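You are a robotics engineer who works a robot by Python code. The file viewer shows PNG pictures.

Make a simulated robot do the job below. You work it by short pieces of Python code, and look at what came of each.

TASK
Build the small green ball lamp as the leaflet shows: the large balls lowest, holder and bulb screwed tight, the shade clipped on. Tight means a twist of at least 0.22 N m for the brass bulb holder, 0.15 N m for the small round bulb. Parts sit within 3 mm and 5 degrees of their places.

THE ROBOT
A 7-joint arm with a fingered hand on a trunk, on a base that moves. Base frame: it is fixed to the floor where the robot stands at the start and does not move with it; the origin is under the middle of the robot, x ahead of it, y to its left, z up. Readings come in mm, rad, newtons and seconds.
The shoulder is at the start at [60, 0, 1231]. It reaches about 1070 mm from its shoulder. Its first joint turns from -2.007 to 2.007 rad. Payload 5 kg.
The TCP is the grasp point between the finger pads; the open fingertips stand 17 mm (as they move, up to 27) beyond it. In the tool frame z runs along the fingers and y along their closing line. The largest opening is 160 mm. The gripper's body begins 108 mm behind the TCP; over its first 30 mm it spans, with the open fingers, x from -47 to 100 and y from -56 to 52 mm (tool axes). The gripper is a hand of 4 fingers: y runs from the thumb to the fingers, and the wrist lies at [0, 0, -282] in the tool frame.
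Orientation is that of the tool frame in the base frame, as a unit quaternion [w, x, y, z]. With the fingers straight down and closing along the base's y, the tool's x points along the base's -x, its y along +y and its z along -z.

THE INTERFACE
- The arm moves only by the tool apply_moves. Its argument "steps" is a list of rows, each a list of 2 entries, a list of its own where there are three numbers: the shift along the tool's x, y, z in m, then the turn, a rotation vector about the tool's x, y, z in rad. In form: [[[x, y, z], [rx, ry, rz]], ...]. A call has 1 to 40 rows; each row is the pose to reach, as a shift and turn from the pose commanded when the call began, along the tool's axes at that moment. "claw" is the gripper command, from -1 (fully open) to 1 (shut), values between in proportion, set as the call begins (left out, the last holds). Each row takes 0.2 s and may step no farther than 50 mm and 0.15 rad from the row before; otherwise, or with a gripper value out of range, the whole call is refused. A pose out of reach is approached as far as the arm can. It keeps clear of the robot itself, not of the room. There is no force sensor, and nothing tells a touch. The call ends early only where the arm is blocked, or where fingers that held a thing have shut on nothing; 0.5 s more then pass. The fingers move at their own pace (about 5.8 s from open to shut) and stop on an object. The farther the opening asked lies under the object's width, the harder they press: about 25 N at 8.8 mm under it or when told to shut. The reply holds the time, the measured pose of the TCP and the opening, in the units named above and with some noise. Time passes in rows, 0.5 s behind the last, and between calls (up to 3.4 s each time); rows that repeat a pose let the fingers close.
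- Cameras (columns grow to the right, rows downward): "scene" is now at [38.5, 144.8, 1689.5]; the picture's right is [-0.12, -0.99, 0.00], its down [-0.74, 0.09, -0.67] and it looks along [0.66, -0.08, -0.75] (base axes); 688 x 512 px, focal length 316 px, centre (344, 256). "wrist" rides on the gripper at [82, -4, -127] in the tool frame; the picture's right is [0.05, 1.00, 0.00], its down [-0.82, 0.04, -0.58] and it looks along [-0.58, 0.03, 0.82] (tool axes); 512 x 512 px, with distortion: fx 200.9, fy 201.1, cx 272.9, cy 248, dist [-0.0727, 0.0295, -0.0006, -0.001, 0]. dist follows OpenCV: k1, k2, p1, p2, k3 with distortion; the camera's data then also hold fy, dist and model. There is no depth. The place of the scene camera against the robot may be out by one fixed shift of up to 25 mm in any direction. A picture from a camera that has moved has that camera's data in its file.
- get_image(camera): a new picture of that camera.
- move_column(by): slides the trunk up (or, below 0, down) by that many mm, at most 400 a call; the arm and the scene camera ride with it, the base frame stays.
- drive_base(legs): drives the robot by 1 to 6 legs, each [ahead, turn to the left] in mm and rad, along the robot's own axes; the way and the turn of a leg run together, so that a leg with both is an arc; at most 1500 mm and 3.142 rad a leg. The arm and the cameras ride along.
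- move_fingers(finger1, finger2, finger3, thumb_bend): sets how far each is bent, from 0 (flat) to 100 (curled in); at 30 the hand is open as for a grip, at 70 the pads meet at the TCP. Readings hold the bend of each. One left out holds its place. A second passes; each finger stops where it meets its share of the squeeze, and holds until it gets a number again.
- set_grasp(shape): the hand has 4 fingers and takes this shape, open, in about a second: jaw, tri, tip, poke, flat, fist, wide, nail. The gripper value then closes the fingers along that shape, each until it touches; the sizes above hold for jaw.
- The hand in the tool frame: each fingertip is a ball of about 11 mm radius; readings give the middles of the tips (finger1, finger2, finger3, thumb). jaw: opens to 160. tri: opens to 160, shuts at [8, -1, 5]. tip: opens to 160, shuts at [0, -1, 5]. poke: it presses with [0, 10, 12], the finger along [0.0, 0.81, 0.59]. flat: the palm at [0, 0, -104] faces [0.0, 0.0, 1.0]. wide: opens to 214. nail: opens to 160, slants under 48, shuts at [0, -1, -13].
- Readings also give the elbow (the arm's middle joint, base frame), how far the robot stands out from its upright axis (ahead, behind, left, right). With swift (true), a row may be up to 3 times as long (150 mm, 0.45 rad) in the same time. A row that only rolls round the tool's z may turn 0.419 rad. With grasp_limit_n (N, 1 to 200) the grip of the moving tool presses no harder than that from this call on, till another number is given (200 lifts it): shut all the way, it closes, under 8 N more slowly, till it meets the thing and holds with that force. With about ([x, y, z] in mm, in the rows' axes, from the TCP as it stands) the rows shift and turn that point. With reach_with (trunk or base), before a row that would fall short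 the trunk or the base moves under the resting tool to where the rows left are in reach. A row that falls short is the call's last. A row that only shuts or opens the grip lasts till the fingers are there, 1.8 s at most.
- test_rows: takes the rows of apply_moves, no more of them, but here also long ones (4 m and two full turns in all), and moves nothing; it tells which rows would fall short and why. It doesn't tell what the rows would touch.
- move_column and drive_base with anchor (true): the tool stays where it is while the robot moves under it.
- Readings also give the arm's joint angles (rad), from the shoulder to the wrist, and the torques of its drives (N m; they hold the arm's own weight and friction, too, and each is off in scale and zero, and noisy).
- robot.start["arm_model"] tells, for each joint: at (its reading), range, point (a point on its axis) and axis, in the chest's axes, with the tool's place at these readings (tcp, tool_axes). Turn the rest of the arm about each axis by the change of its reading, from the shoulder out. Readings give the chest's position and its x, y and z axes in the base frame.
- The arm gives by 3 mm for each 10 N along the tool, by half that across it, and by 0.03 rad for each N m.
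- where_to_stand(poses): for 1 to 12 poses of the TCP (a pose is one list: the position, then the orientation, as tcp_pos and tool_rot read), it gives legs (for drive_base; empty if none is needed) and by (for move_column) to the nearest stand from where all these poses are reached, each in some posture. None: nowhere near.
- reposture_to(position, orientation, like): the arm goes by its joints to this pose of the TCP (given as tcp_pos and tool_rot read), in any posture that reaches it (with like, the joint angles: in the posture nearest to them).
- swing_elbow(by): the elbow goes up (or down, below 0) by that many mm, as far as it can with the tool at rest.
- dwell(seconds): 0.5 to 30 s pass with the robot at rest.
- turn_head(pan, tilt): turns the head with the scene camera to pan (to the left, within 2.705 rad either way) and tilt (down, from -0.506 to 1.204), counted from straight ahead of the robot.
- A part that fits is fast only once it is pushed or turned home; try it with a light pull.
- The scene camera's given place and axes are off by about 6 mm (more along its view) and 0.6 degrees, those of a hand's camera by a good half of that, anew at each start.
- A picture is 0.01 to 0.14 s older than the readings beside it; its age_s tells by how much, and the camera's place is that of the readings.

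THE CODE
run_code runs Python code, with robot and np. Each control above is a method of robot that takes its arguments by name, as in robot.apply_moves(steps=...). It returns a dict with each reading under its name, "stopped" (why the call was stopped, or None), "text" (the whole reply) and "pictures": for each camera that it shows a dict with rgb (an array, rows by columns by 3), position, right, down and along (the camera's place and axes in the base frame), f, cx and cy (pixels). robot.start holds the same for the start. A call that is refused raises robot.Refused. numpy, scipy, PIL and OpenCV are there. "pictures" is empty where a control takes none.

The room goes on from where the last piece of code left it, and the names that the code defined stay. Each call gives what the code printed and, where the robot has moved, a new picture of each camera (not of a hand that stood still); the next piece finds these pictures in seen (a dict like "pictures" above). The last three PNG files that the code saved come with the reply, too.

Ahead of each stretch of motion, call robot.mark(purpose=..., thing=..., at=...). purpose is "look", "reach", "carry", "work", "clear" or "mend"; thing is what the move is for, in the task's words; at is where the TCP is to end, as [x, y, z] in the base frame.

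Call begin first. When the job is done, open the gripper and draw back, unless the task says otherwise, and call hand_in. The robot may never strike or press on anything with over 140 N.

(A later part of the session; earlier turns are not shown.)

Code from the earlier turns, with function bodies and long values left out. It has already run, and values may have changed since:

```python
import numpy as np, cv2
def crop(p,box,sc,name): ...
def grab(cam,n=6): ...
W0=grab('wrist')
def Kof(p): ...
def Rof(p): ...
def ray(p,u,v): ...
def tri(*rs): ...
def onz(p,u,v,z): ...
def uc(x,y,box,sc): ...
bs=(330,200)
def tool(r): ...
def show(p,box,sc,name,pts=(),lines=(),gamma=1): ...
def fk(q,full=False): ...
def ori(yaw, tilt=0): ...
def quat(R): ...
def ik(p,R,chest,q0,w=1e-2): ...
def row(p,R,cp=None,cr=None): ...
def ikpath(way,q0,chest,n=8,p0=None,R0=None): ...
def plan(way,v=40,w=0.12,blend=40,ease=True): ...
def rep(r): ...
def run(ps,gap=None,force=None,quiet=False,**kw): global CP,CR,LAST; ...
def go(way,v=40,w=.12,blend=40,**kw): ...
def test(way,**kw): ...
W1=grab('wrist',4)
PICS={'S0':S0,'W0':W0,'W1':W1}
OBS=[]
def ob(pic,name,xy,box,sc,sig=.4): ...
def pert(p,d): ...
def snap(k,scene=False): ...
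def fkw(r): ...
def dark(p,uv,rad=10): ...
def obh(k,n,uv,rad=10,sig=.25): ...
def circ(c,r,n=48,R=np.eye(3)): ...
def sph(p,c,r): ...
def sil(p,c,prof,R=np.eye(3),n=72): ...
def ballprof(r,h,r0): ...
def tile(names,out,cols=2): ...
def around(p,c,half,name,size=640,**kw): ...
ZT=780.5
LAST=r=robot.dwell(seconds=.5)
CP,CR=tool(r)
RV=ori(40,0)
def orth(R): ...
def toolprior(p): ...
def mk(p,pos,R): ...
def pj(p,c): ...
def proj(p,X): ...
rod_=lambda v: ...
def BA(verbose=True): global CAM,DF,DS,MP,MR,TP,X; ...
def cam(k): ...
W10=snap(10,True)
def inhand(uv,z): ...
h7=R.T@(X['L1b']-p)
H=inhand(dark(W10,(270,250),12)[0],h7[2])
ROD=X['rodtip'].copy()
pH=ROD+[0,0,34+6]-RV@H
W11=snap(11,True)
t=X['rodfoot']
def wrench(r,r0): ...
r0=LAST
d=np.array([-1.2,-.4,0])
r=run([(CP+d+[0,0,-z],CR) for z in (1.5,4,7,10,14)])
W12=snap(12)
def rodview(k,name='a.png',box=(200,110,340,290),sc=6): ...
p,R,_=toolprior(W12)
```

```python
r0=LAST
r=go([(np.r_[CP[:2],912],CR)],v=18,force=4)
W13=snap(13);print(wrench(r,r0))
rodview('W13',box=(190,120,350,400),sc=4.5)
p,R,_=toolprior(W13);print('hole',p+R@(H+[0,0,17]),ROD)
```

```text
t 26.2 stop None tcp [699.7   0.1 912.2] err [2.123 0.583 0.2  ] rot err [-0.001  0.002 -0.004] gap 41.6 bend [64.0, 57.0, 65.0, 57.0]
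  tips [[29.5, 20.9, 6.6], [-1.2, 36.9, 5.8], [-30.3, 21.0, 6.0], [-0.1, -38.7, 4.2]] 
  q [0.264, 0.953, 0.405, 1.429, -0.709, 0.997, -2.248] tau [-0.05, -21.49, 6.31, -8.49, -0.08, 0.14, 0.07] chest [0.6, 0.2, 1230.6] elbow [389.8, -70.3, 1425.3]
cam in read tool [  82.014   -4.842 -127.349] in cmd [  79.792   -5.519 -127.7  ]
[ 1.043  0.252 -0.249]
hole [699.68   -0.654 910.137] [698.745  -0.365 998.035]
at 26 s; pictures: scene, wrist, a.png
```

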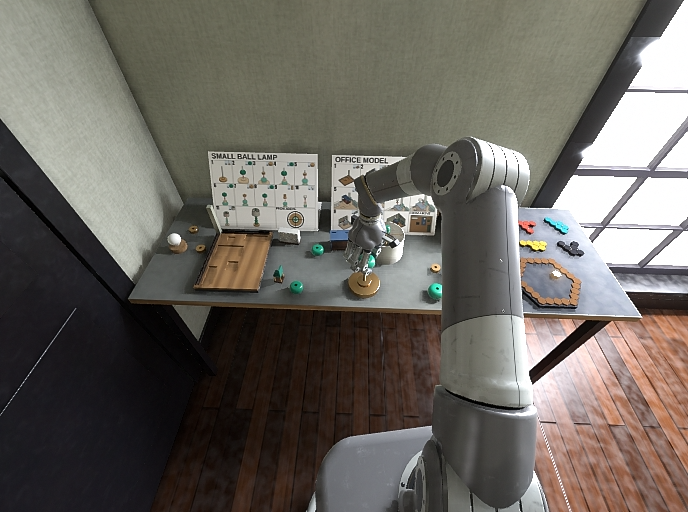

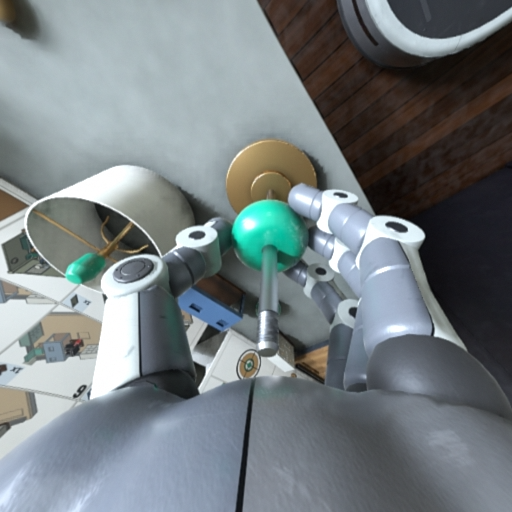

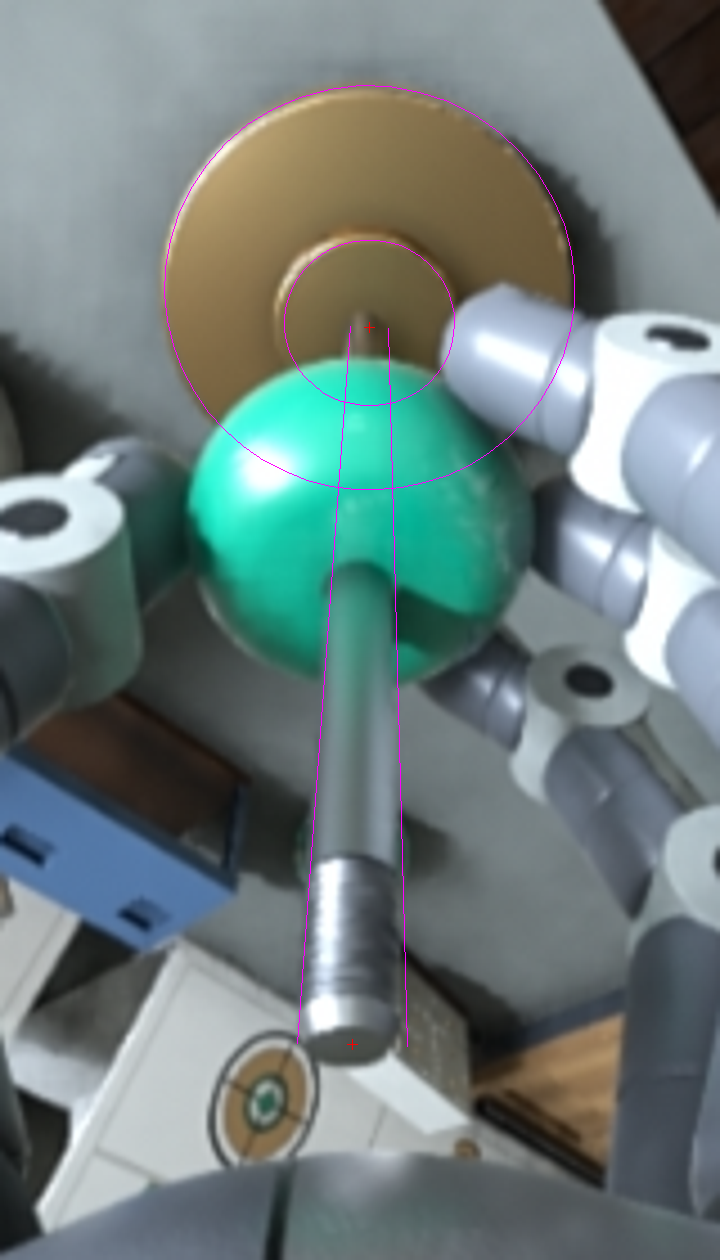

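```python
ob('W13','rodtip',(350,1046),(190,120),4.5,.4);ob('W13','rodfoot',(367,325),(190,120),4.5,.4)
LAST=r=robot.move_fingers(finger1=38,finger3=38);rep(r)
W14=snap(14)
rodview('W14',box=(190,120,350,400),sc=4.5)
```

```text
t 27.2 stop None tcp [700.   -0.4 912.5] err [2.423 0.083 0.5  ] rot err [-0.001  0.002 -0.004] gap 59.6 bend [60.0, 56.0, 60.0, 57.0]
  tips [[29.7, 30.0, 8.7], [0.7, 38.3, 6.3], [-29.8, 29.5, 9.2], [0.6, -38.2, 4.0]] 
  q [0.264, 0.953, 0.405, 1.428, -0.709, 0.998, -2.248] tau [-0.65, -20.44, 7.06, -7.9, 0.01, 0.59, 0.02] chest [0.7, 0.1, 1230.6] elbow [389.1, -74.0, 1429.1]
cam in read tool [  82.091   -4.778 -127.249] in cmd [  79.96   -6.03 -127.9 ]
at 27 s; pictures: scene, wrist, a.png
```

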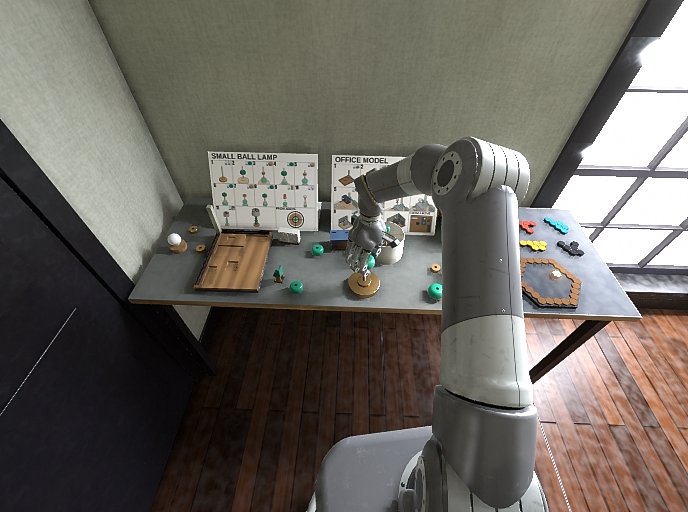

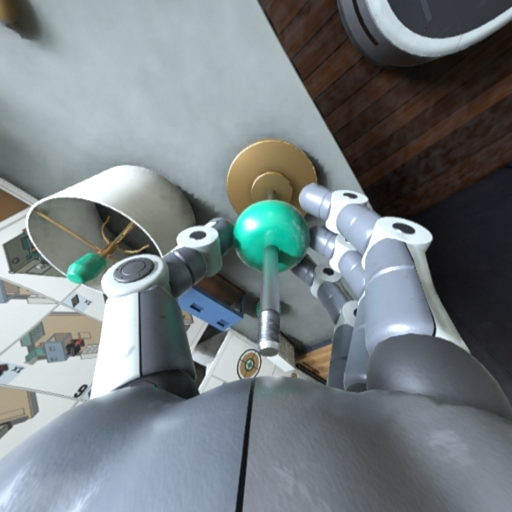

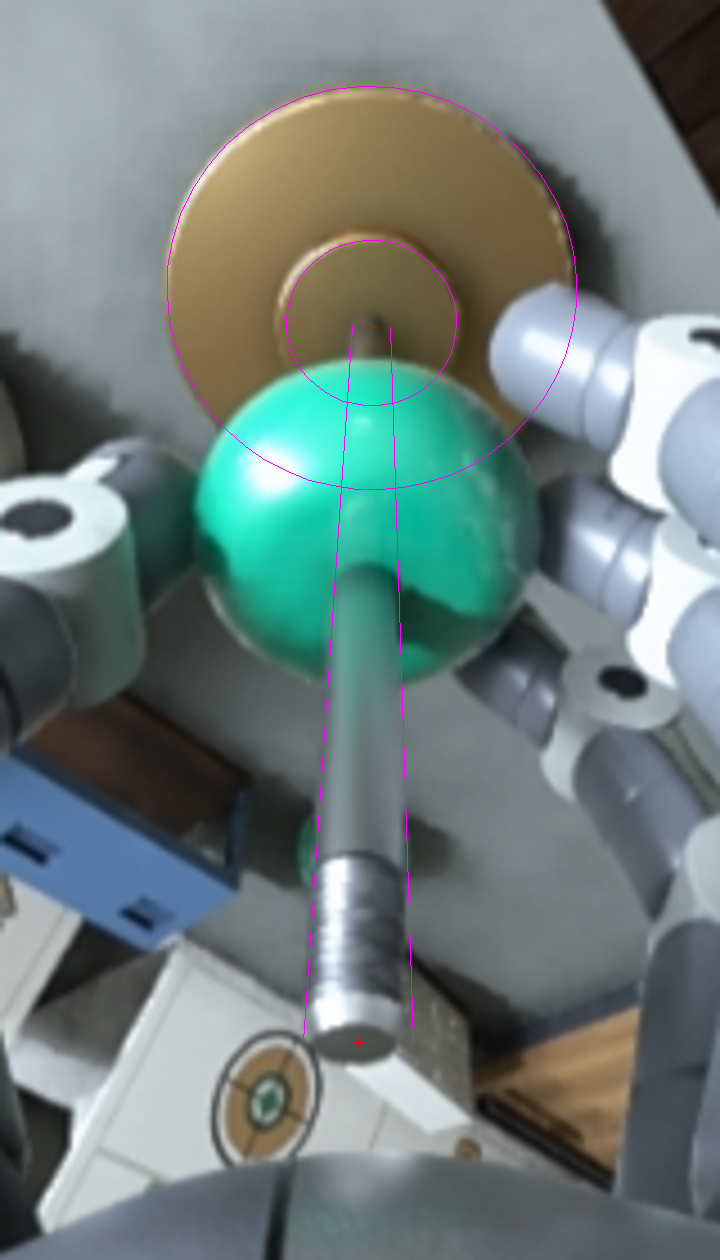

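```python
GP=np.array([0,0,4.]);piv=CP+CR@GP
def leanrows(piv,yaw,t0,t1,dz=0,n=5,GP=GP):
    return [(piv+[0,0,dz*a]-ori(yaw,t0+(t1-t0)*a)@GP,ori(yaw,t0+(t1-t0)*a)) for a in np.linspace(0,1,n+1)[1:]]
r0=LAST
r=run(leanrows(piv,40,0,14,-2,5))
W15=snap(15)
rodview('W15',box=(190,90,370,400),sc=4)
p,R,_=toolprior(W15);print('pivot',p+R@GP)
```

```text
t 28.7 stop None tcp [698.6  -1.4 909. ] err [ 1.764 -0.295 -0.881] rot err [-0.006  0.002 -0.006] gap 60.9 bend [59.0, 56.0, 60.0, 57.0]
  tips [[30.8, 31.3, 8.8], [0.2, 38.2, 6.8], [-29.9, 29.6, 8.6], [0.6, -38.2, 4.0]] 
  q [0.447, 0.901, 0.515, 1.642, -0.6, 0.625, -2.201] tau [-1.69, -19.27, 9.35, -6.4, 0.11, 0.12, 0.04] chest [0.8, -0.2, 1230.6] elbow [360.9, -125.1, 1445.8]
cam in read tool [  82.358   -5.096 -126.647] in cmd [  80.865   -5.455 -125.922]
pivot [699.321  -0.952 904.534]
at 29 s; pictures: scene, wrist, a.png
```

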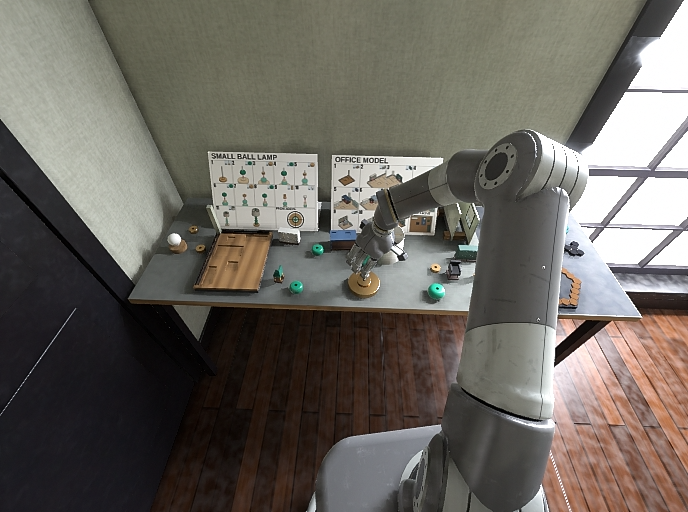

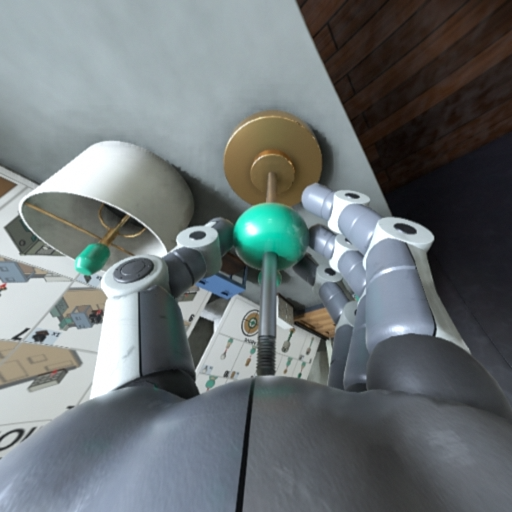

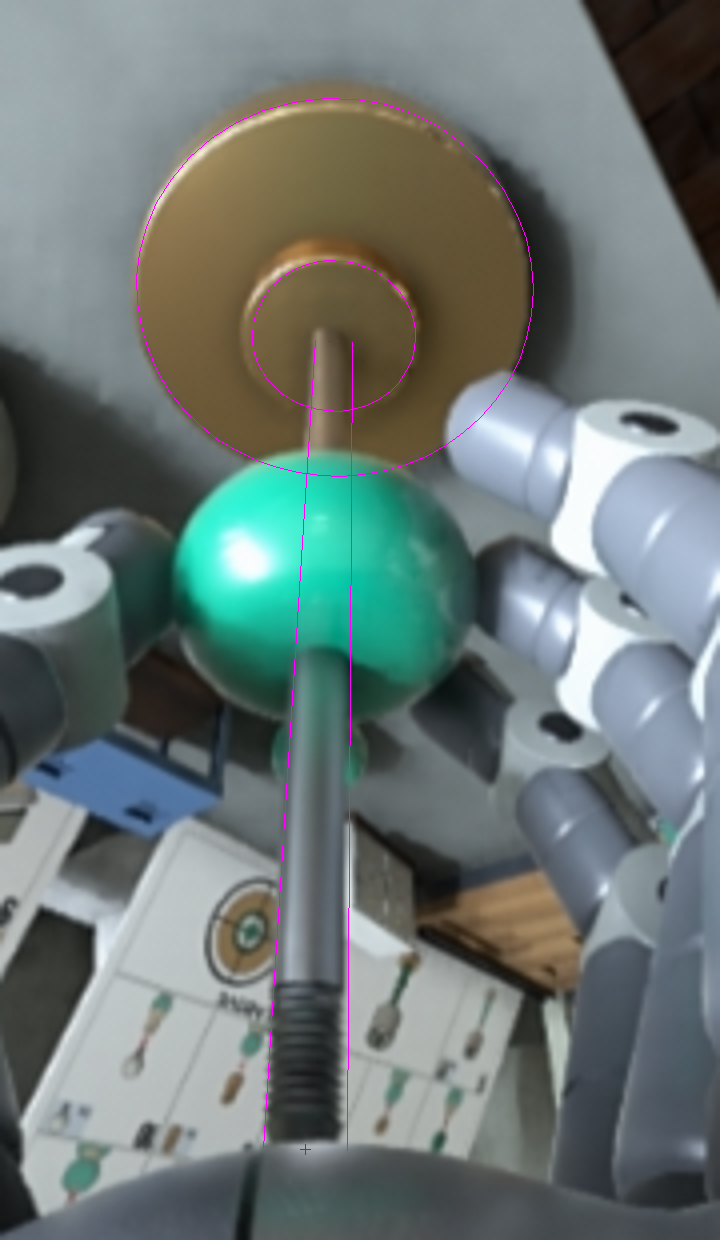

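```python
piv=CP+CR@GP+[0,.4,0]
rows=leanrows(piv,40,14,33,-2,5);R33=ori(40,33)
rows+=[(np.r_[piv[:2],z]-R33@GP,R33) for z in (896,884,870,856,845,838,834.5)]
r0=LAST;r=run(rows)
W16=snap(16,True)
rodview('W16',box=(170,130,390,400),sc=4)
p,R,_=toolprior(W16);print('pivot',p+R@GP,'f1',p+R@r['fingertips'][0])
around(cam('S16'),ROD-[0,0,100],45,'b.png',size=900)
```

```text
t 31.3 stop None tcp [696.3  -2.9 837.5] err [ 0.392 -1.417 -0.355] rot err [-0.004  0.005 -0.002] gap 61.3 bend [59.0, 56.0, 59.0, 57.0]
  tips [[30.8, 31.3, 8.8], [0.2, 38.2, 6.8], [-29.9, 30.7, 8.8], [0.6, -38.2, 4.0]] 
  q [0.703, 1.108, 0.644, 1.778, -0.543, 0.12, -2.248] tau [-0.41, -16.69, 11.01, -3.7, -0.2, -0.34, -0.07] chest [0.1, 0.1, 1230.7] elbow [351.5, -214.0, 1374.2]
cam in read tool [  81.908   -5.231 -128.584] in cmd [  81.812   -6.271 -129.137]
pivot [698.458  -1.998 834.904] f1 [660.493   7.064 814.218]
at 31 s; pictures: scene, wrist, a.png, b.png
```

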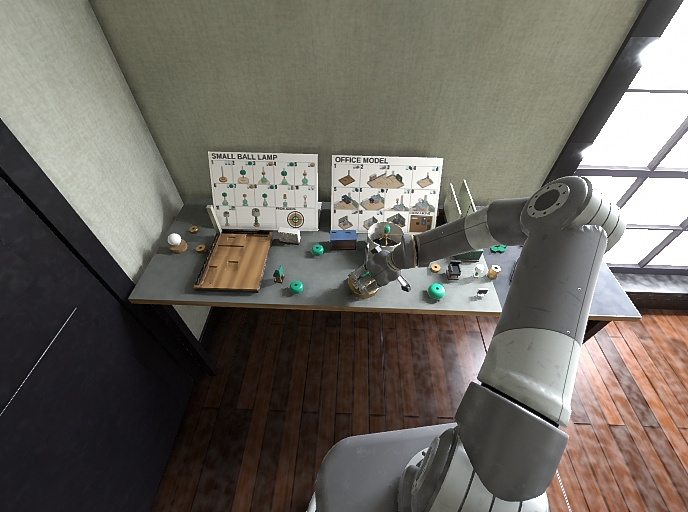

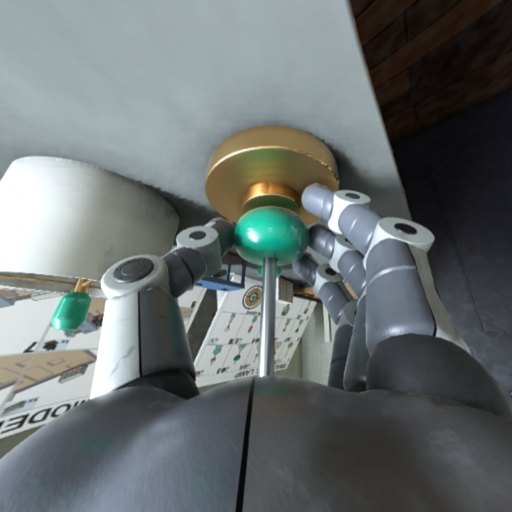

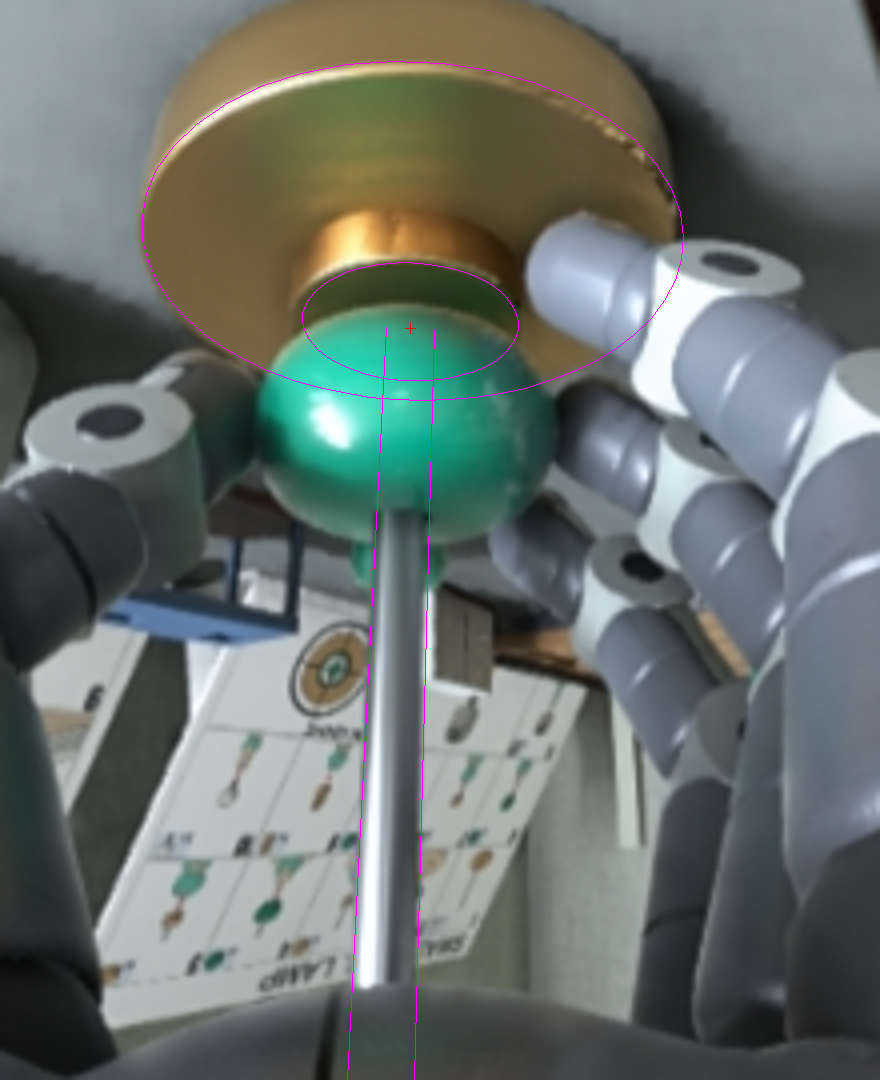

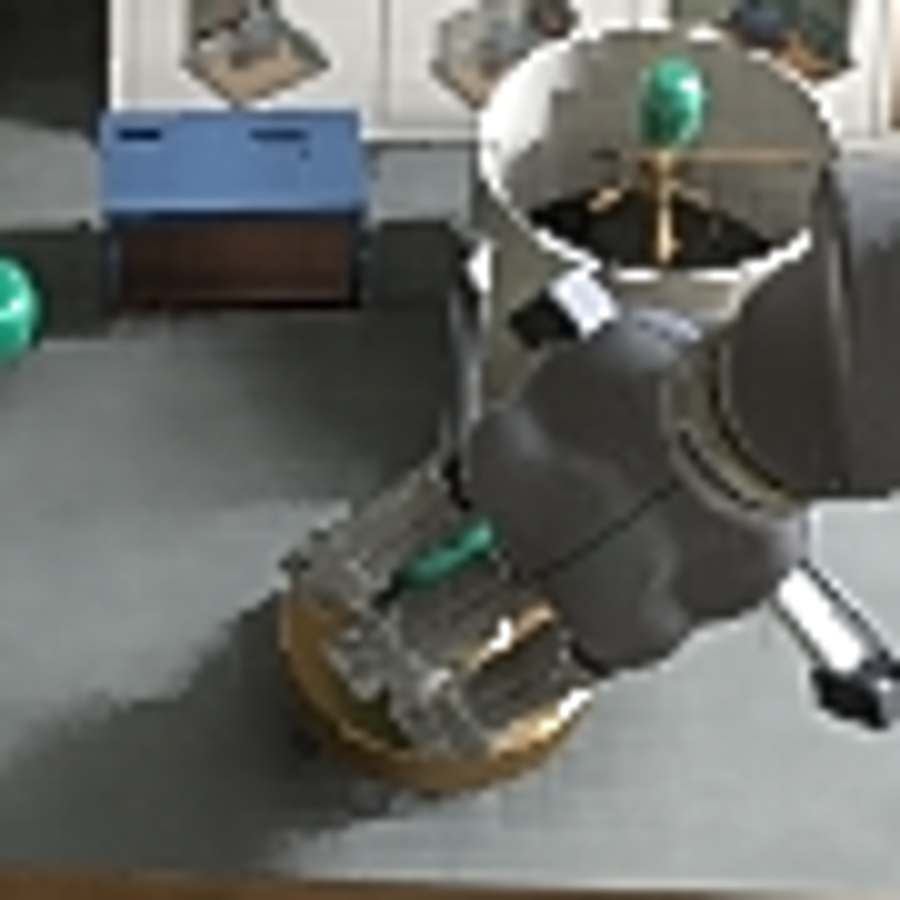

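```python
r=run([(CP+[0,0,-2.5],CR)],quiet=True)
robot.mark(purpose='clear',thing='first large ball',at=[655.,-40.,885.])
r=run([(CP,CR)],gap=72,force=12)
def onx(uv,x):
    o,d=ray(mk(W0,MP,MR),*uv);return o+d*(x-o[0])/d[0]
for uv,x in [((181.5,234.5),14),((160,238),14),((120,273),17),((85,285),17),((364,242),12),((379,199),42),((398,202),42),((434,235),44),((466,243),44)]: print(uv,onx(uv,x))
show(W1,(0,70,190,210),6,'a.png');show(W10,(0,0,150,140),7,'b.png')
```

```text
t 33.3 stop None tcp [695.7  -3.2 834.2] err [-0.208 -1.717 -1.155] rot err [-0.002  0.003  0.002] gap 73.5 bend [50.0, 52.0, 52.0, 52.0]
  tips [[30.1, 52.4, 6.8], [-0.2, 46.8, 6.0], [-29.6, 46.5, 6.1], [0.2, -46.9, 3.6]] 
  q [0.7, 1.115, 0.639, 1.775, -0.545, 0.113, -2.246] tau [-0.93, -18.42, 11.98, -3.9, -0.04, -0.8, 0.08] chest [0.3, 0.0, 1230.5] elbow [352.1, -215.0, 1371.1]
(181.5, 234.5) [ 14.    -55.435 -21.28 ]
(160, 238) [ 14.    -66.851 -26.251]
(120, 273) [ 17.    -68.752 -61.111]
(85, 285) [ 17.    -78.783 -69.384]
(364, 242) [ 12.     62.863 -17.389]
(379, 199) [ 42.     62.679 -17.081]
(398, 202) [ 42.     72.951 -19.922]
(434, 235) [ 44.     66.243 -60.049]
(466, 243) [ 44.     76.035 -65.125]
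at 33 s; pictures: scene, wrist, a.png, b.png
```

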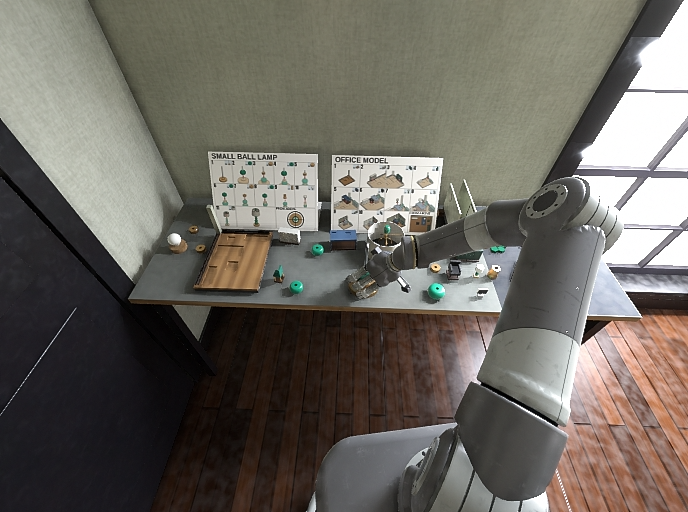

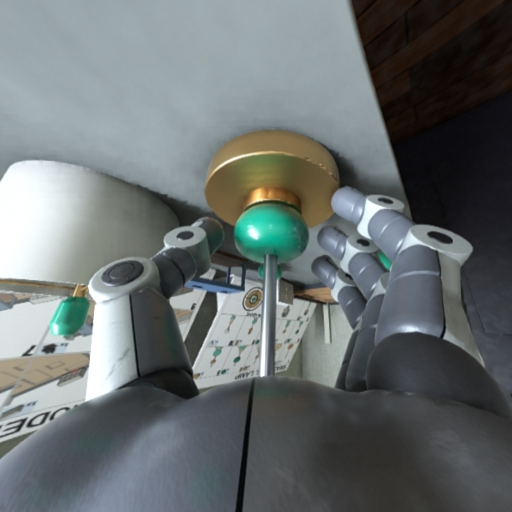

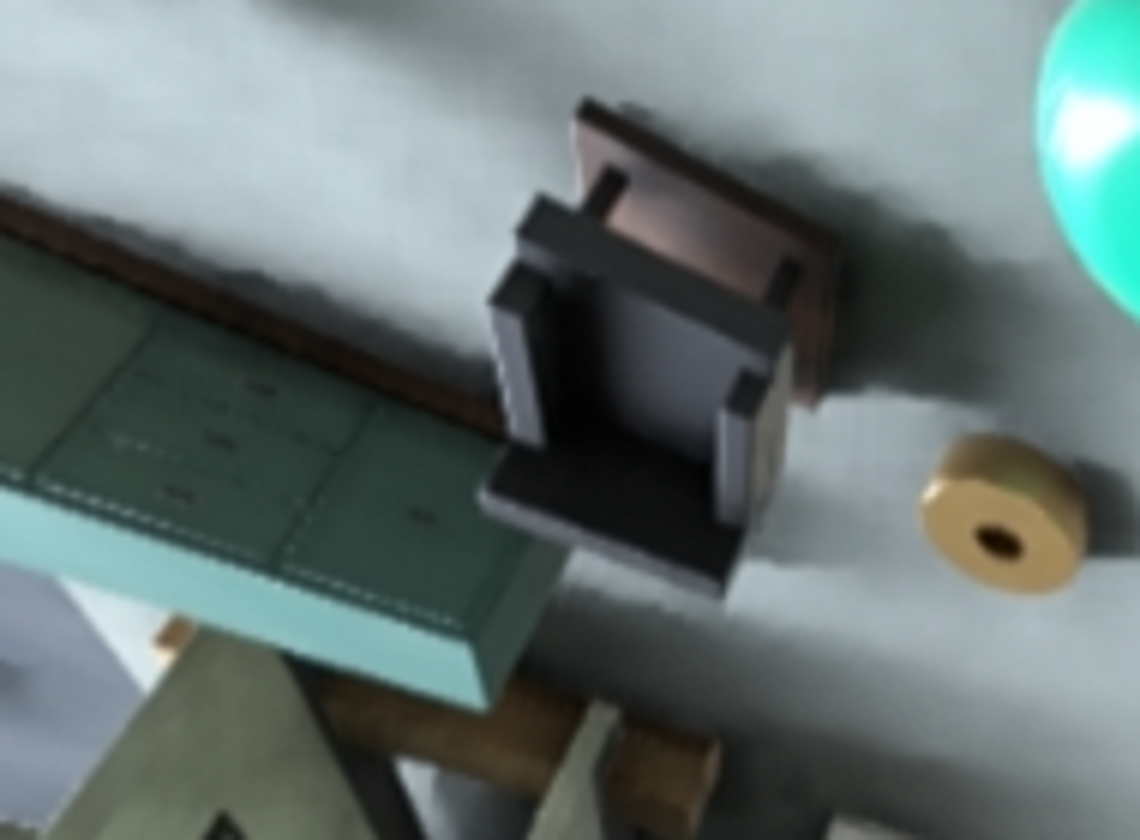

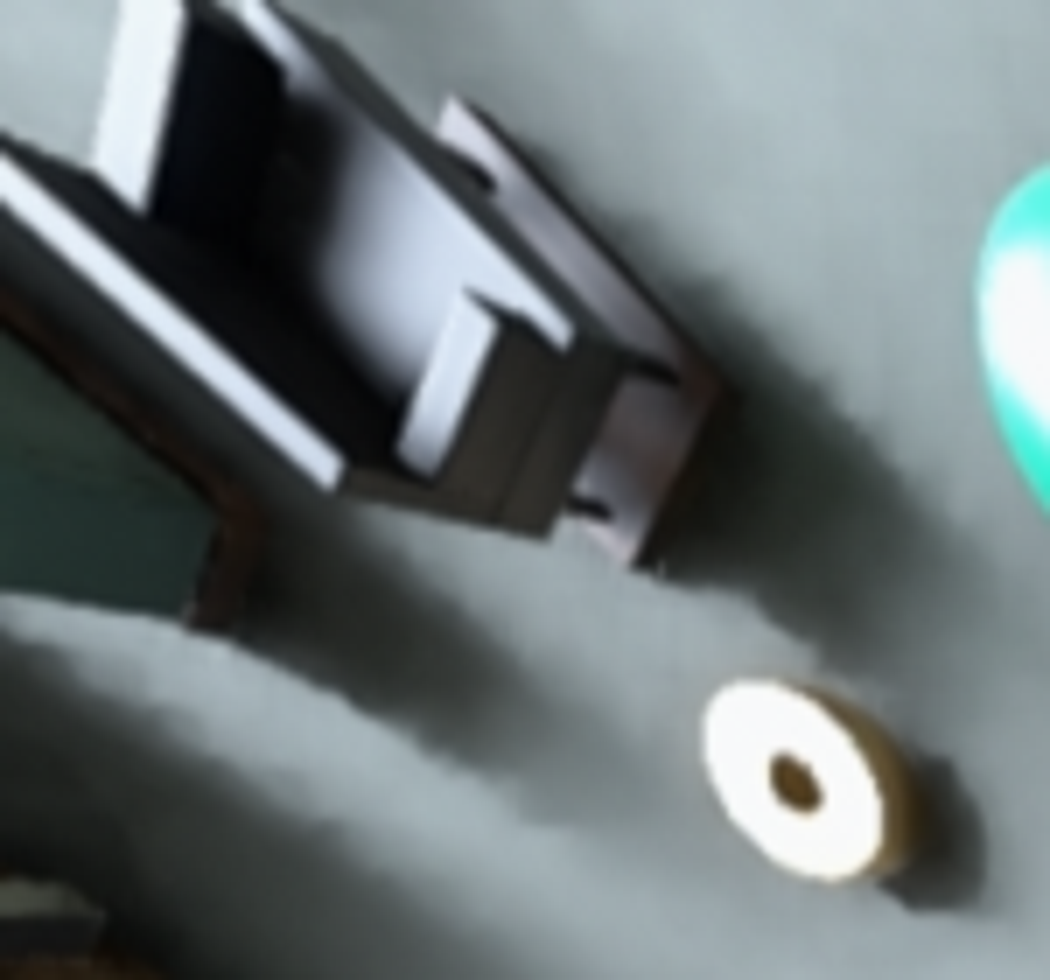

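```python
W17=snap(17)
BA(['rodtip','rodfoot','spC','L2hole'])
for n,a,b in [('chair back top L',(722,596),(330,493)),('plate FL',(833,255),(716,385)),('plate BL',(813,408),(632,566)),('plate FR',(575,117),(449,96))]:
    print(n,tri(ray(cam('W1'),*uc(*a,(0,70),6)),ray(cam('W10'),*uc(*b,(0,0),7))))
for n,a,b in [('cab TFL',(470,642),(900,352)),('cab TBL',(487,710),(903,318))]:
    print(n,tri(ray(cam('W1'),*uc(*a,(0,70),6)),ray(cam('S0'),*uc(*b,bs,7))))
print(onz(cam('W10'),*uc(265,520,(0,0),7),ZT+3))
c=cam('W17');t=X['rodfoot']
around(c,t+[0,0,17],55,'a.png',size=900,lines=[sil(c,t+[0,0,17],ballprof(29,34,13)),circ(t,24)])
```

```text
cam in read tool [  80.688   -5.984 -126.324] in cmd [  81.898   -7.492 -126.331]
cost 10.6 mount [  81.747   -1.386 -127.396] [-0.002 -0.003 -0.   ] +- [0.433 0.414 0.669 0.002 0.002 0.002] DS [-2.192 -1.399  4.045 -0.001 -0.001 -0.003]
L2hole [ 634.7 -240.4  814.5] +- [0.6 0.6 0.6] S0[-0.1, -0.1] W0[0.0, -0.1] W2[-0.0, -0.0] W1[0.0, -0.0] W3[-0.1, 0.1] W5[0.1, 0.2] W6[-0.0, -0.0] W7[0.1, 0.1] W10[-0.0, -0.0] W9[0.1, -0.0]
rodfoot [698.6  -0.6 812.5] +- [0.6 0.6 1. ] W1[-0.2, 0.1] S0[0.1, -0.1] W5[-0.7, 0.1] W6[-0.5, -0.0] W11[0.1, -0.1] W13[0.1, 0.1]
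rodtip [698.7  -0.7 998.2] +- [0.6 0.6 0.7] W1[0.3, 0.1] S0[0.5, -0.5] W10[0.0, -0.0] W13[-0.0, -0.0]
spC [ 741.1 -272.8  796.8] +- [0.9 0.7 0.7] S0[0.3, 0.0] W0[-0.0, 0.2] W2[0.1, -0.0] W1[0.1, -0.0] W3[0.1, 0.1] W5[-0.1, -0.2] W6[0.0, 0.1] W7[-0.1, -0.1] W10[0.0, 0.1] W9[-0.1, 0.0]
chair back top L (array([ 731.092, -313.915,  840.781]), [0.4, 0.4])
plate FL (array([ 690.725, -305.837,  787.075]), [0.6, 0.6])
plate BL (array([ 730.129, -312.08 ,  787.201]), [0.3, 0.3])
plate FR (array([ 685.091, -342.785,  786.793]), [0.4, 0.4])
cab TFL (array([ 776.863, -363.671,  837.456]), [2.6, 2.6])
cab TBL (array([ 795.689, -367.581,  842.579]), [0.3, 0.3])
[ 773.042 -363.138  783.5  ]
at 33 s; pictures: a.png
```

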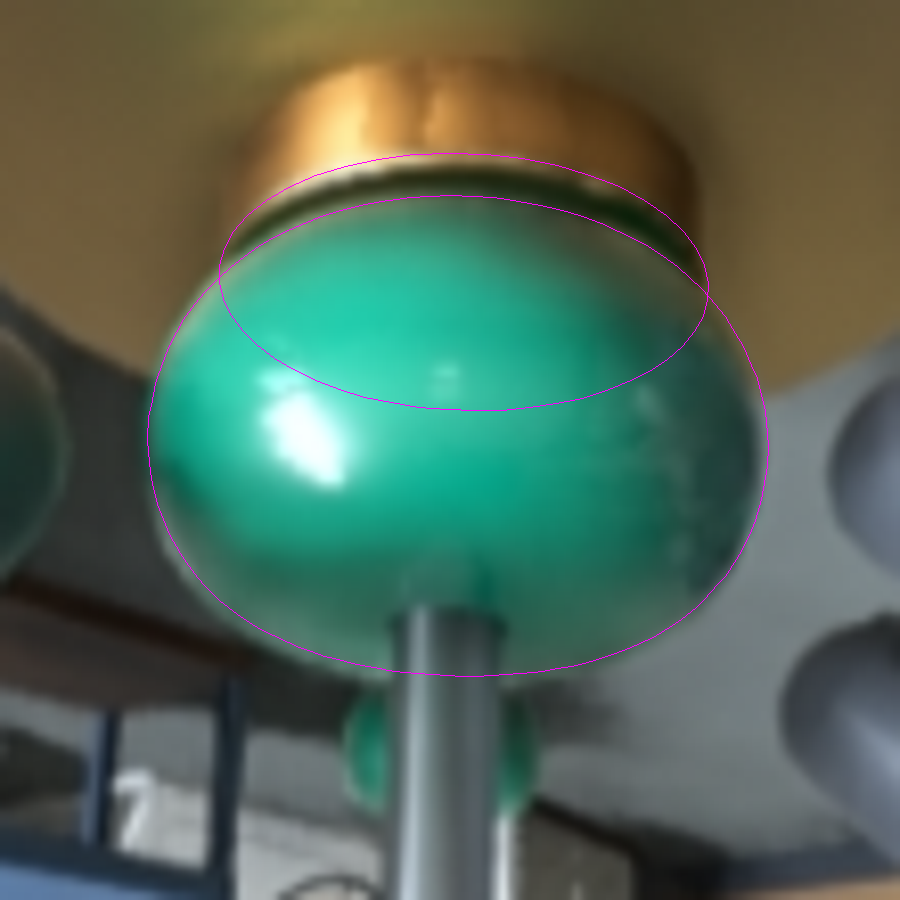

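```python
SP=X['spC'].copy()
back=np.array([-np.cos(np.radians(40)),-np.sin(np.radians(40)),0])
robot.mark(purpose='clear',thing='first large ball',at=list(map(float,CP+back*50+[0,0,40])))
p1=CP+back*50+[0,0,40]
way=[(p1,CR),([650,-130,905],ori(40,22)),(np.r_[SP[:2],885]+[-10,15,0],RV),(np.r_[SP[:2],835]-RV@[0,-1,0],RV)]
test(way,v=25,w=.08)
rows=plan(way,v=25,w=.08,blend=30)
r=run(rows,gap=48,force=8)
W18=snap(18)
obh('W18','spC',proj(cam('W18'),SP)[0],9)
print(onz(cam('W18'),*OBS[-1][2],SP[2]),SP)
show(cam('W18'),(170,110,380,290),6,'a.png',lines=[circ(SP,16.5)])
```

```text
every row is in reach
t 37.2 stop None tcp [ 742.  -272.   834.2] err [ 1.535  0.07  -0.8  ] rot err [-0.003  0.001 -0.002] gap 48.2 bend [58.0, 58.0, 58.0, 58.0]
  tips [[29.7, 33.9, 5.7], [0.2, 33.9, 6.9], [-30.2, 34.8, 6.7], [0.4, -35.7, 4.4]] 
  q [0.555, 1.333, 0.428, 0.853, -0.824, 1.215, -2.782] tau [0.04, -24.55, 5.73, -8.94, -0.08, 0.12, 0.03] chest [0.5, 0.0, 1230.9] elbow [395.9, -189.0, 1289.9]
cam in read tool [  82.735   -4.273 -126.883] in cmd [  81.197   -4.878 -126.3  ]
W18 spC [269.61  215.082] [10.299 11.024]
[ 741.119 -273.354  796.762] [ 741.108 -272.836  796.762]
at 37 s; pictures: scene, wrist, a.png
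```

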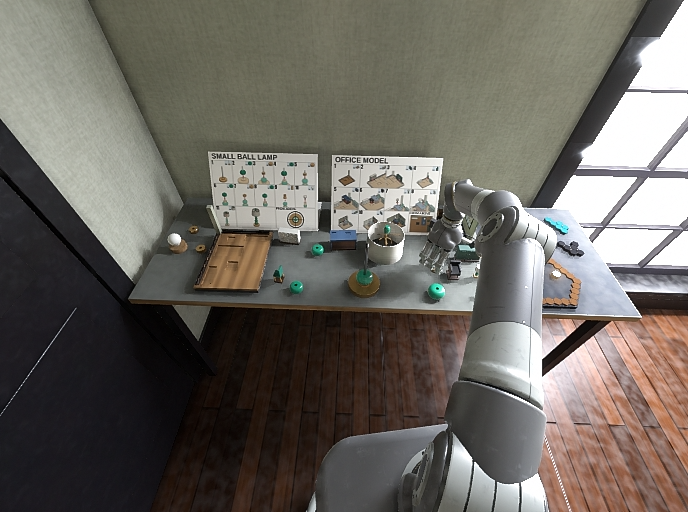

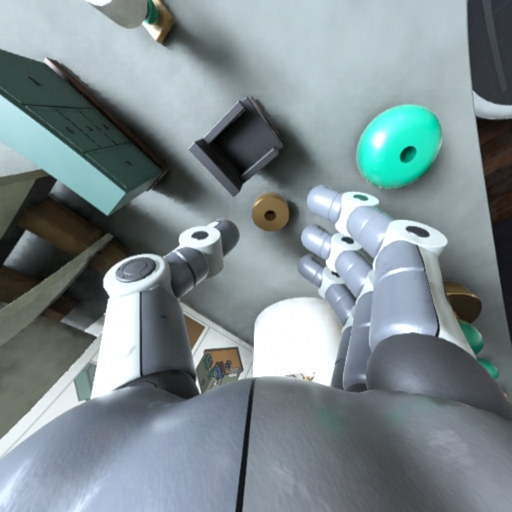

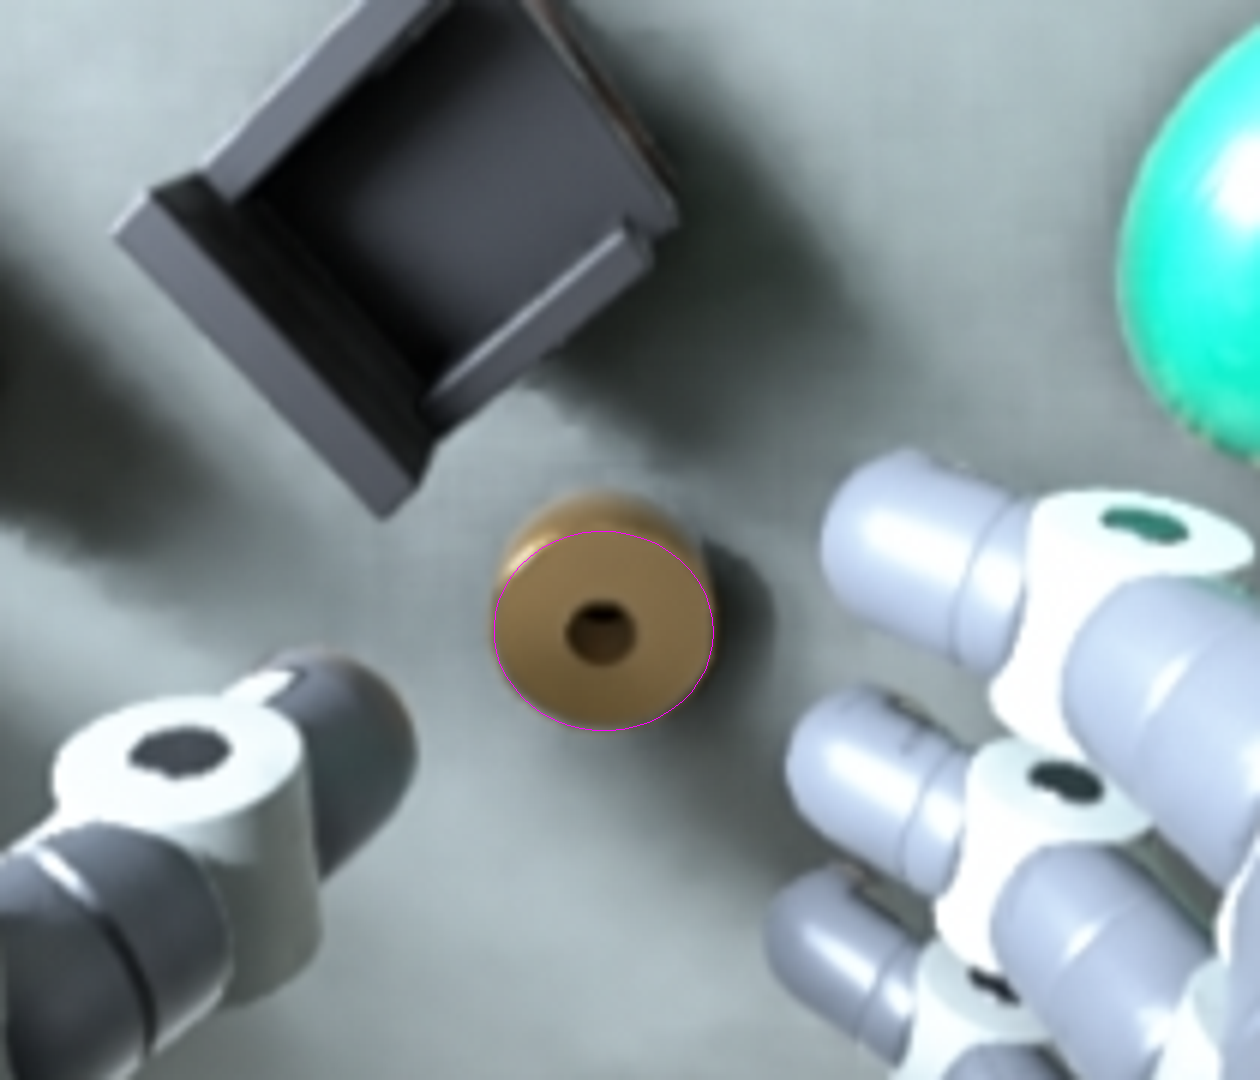

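```python
robot.mark(purpose='reach',thing='first brass spacer',at=[741.,-273.,798.])
def sag(k): return toolprior(PICS[k])[0]-PICS[k]['CP']
e=sag('W18');print(e)
tgt=np.array([741.1,-273.2,797.7])-RV@[0,-1,0]-e
r=go([(tgt,RV)],v=15,gap=44)
W19=snap(19)
LAST=r=robot.move_fingers(finger2=70,thumb_bend=70);rep(r)
W20=snap(20)
for k in('W19','W20'):
    c=dark(PICS[k],(269,238),10)[0];print(c,inhand(c,toolprior(PICS[k])[0][2]-SP[2]))
show(W19,(190,170,360,290),7,'a.png');show(W20,(190,170,360,290),7,'b.png')
```

```text
[ 1.386  0.011 -0.836]
t 38.5 stop None tcp [ 739.6 -271.6  799.2] err [0.529 0.845 0.664] rot err [-0.002 -0.001 -0.002] gap 45.7 bend [59.0, 59.0, 59.0, 58.0]
  tips [[29.7, 32.0, 5.9], [0.9, 31.9, 5.2], [-29.1, 32.3, 6.1], [-0.3, -34.8, 4.0]] 
  q [0.55, 1.396, 0.421, 0.819, -0.82, 1.176, -2.775] tau [-0.61, -23.79, 5.64, -9.0, -0.1, 0.08, 0.03] chest [0.4, 0.0, 1230.8] elbow [396.4, -188.2, 1267.9]
cam in read tool [  82.292   -5.051 -126.935] in cmd [  81.268   -4.33  -127.664]
t 39.8 stop None tcp [ 741.2 -273.7  801.6] err [ 2.129 -1.255  3.064] rot err [-0.008 -0.003 -0.004] gap 52.4 bend [59.0, 60.0, 59.0, 65.0]
  tips [[29.7, 32.0, 5.9], [-0.2, 29.0, 8.6], [-29.1, 32.3, 6.1], [0.0, -27.1, 7.9]] 
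  q [0.55, 1.393, 0.421, 0.822, -0.822, 1.169, -2.77] tau [-1.17, -21.24, 5.11, -5.87, 0.12, 0.92, 0.02] chest [0.2, 0.0, 1230.9] elbow [397.7, -187.1, 1266.5]
cam in read tool [  83.747   -5.183 -127.137] in cmd [  82.593   -6.221 -130.464]
[267.804 238.578] [-1.29  -1.249  2.18 ]
[270.65  237.348] [-1.513  0.917  4.467]
at 40 s; pictures: scene, wrist, a.png, b.png
```

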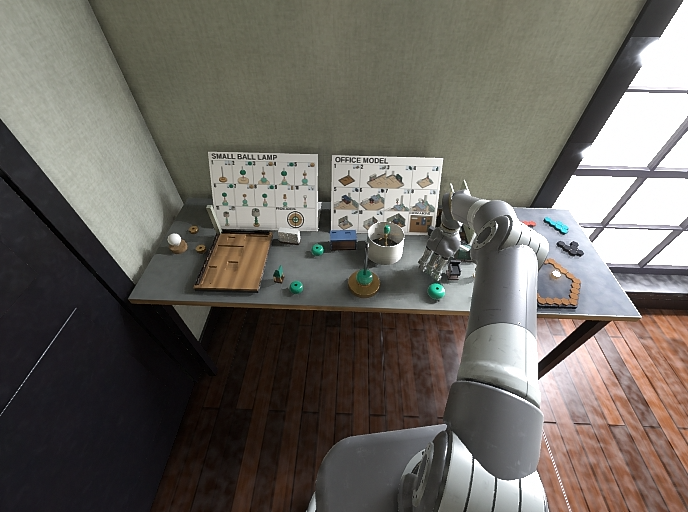

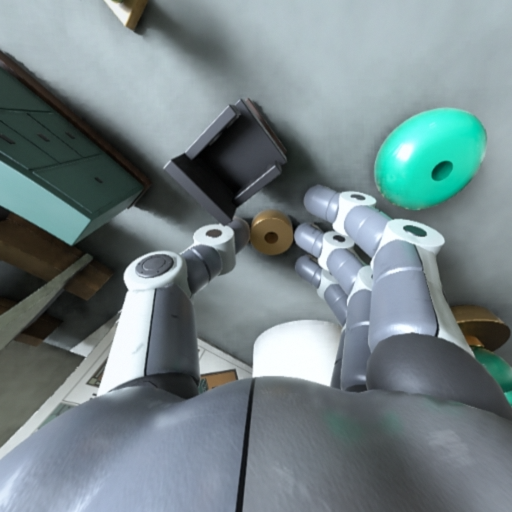

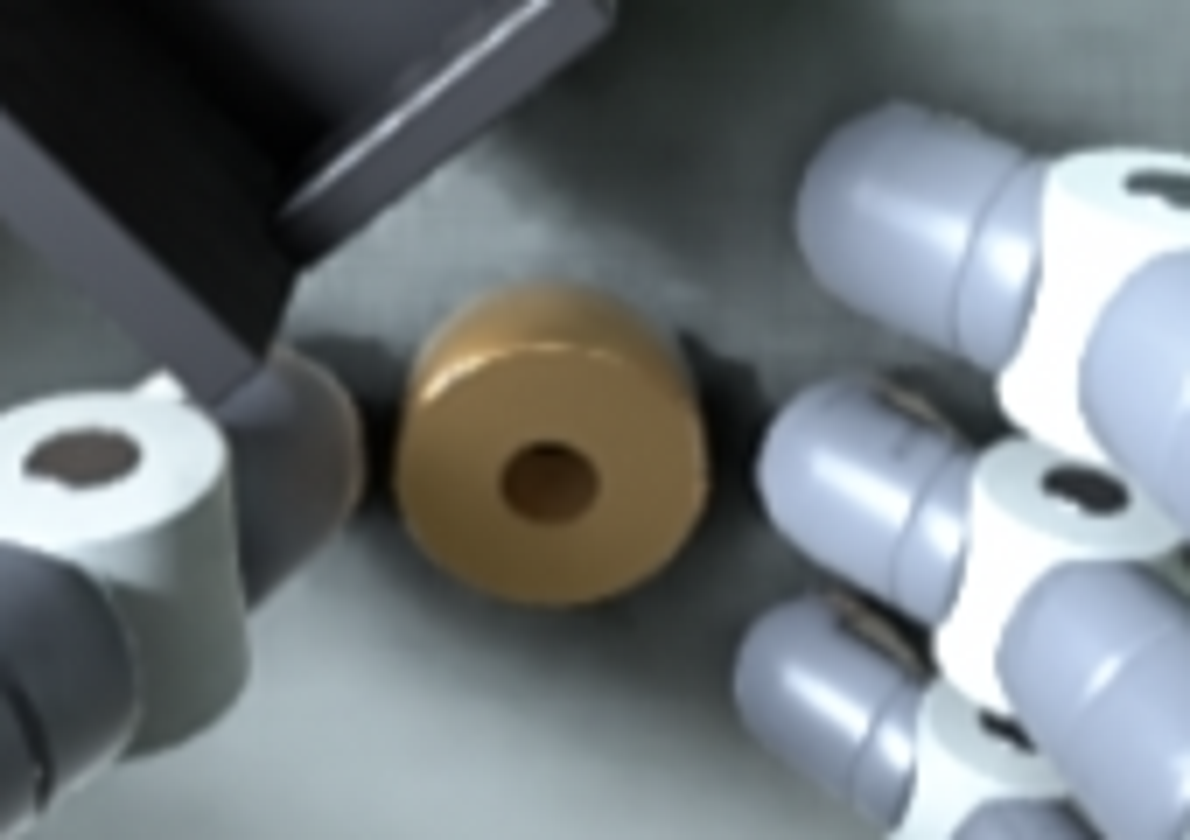

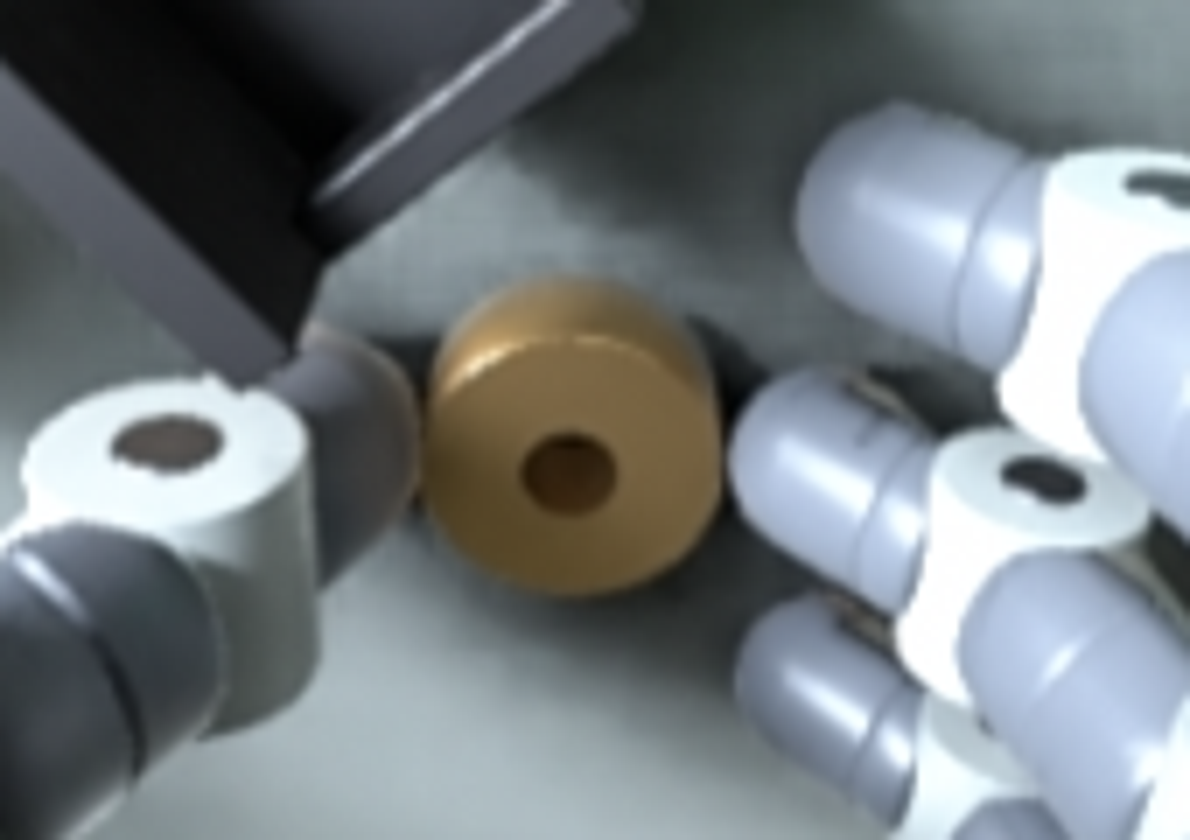

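```python
r=run([(CP+[0,0,3.2],CR)])
LAST=r=robot.move_fingers(finger2=70,thumb_bend=70);rep(r)
W21=snap(21)
for k in('W21',):
    c=dark(PICS[k],(269,238),10)[0];print(c,inhand(c,toolprior(PICS[k])[0][2]-SP[2]))
show(W21,(190,170,360,290),7,'a.png')
```

```text
t 40.5 stop None tcp [ 739.9 -272.2  801.7] err [ 0.829  0.245 -0.036] rot err [ 0.     0.    -0.004] gap 49.6 bend [59.0, 60.0, 59.0, 67.0]
  tips [[29.7, 32.0, 5.9], [0.4, 29.7, 8.5], [-29.1, 32.3, 6.1], [-0.1, -26.0, 6.9]] 
  q [0.55, 1.391, 0.421, 0.824, -0.82, 1.178, -2.775] tau [-0.69, -23.99, 6.17, -8.96, -0.05, 0.37, -0.03] chest [0.4, 0.0, 1230.8] elbow [397.7, -187.1, 1266.5]
t 41.4 stop None tcp [ 740.  -273.7  802.7] err [ 0.929 -1.255  0.964] rot err [ 0.002  0.001 -0.004] gap 43.6 bend [59.0, 57.0, 59.0, 68.0]
  tips [[29.7, 32.0, 5.9], [0.3, 34.3, 10.5], [-29.1, 32.3, 6.1], [-0.5, -17.5, 5.4]] 
  q [0.55, 1.393, 0.421, 0.817, -0.82, 1.183, -2.779] tau [-0.92, -22.68, 5.6, -7.66, 0.0, 0.55, -0.03] chest [0.3, 0.0, 1230.9] elbow [398.8, -190.1, 1265.1]
cam in read tool [  81.841   -4.561 -127.365] in cmd [  82.042   -6.031 -128.264]
[263.429 238.447] [-3.553 -4.68   5.626]
at 41 s; pictures: scene, wrist, a.png
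```

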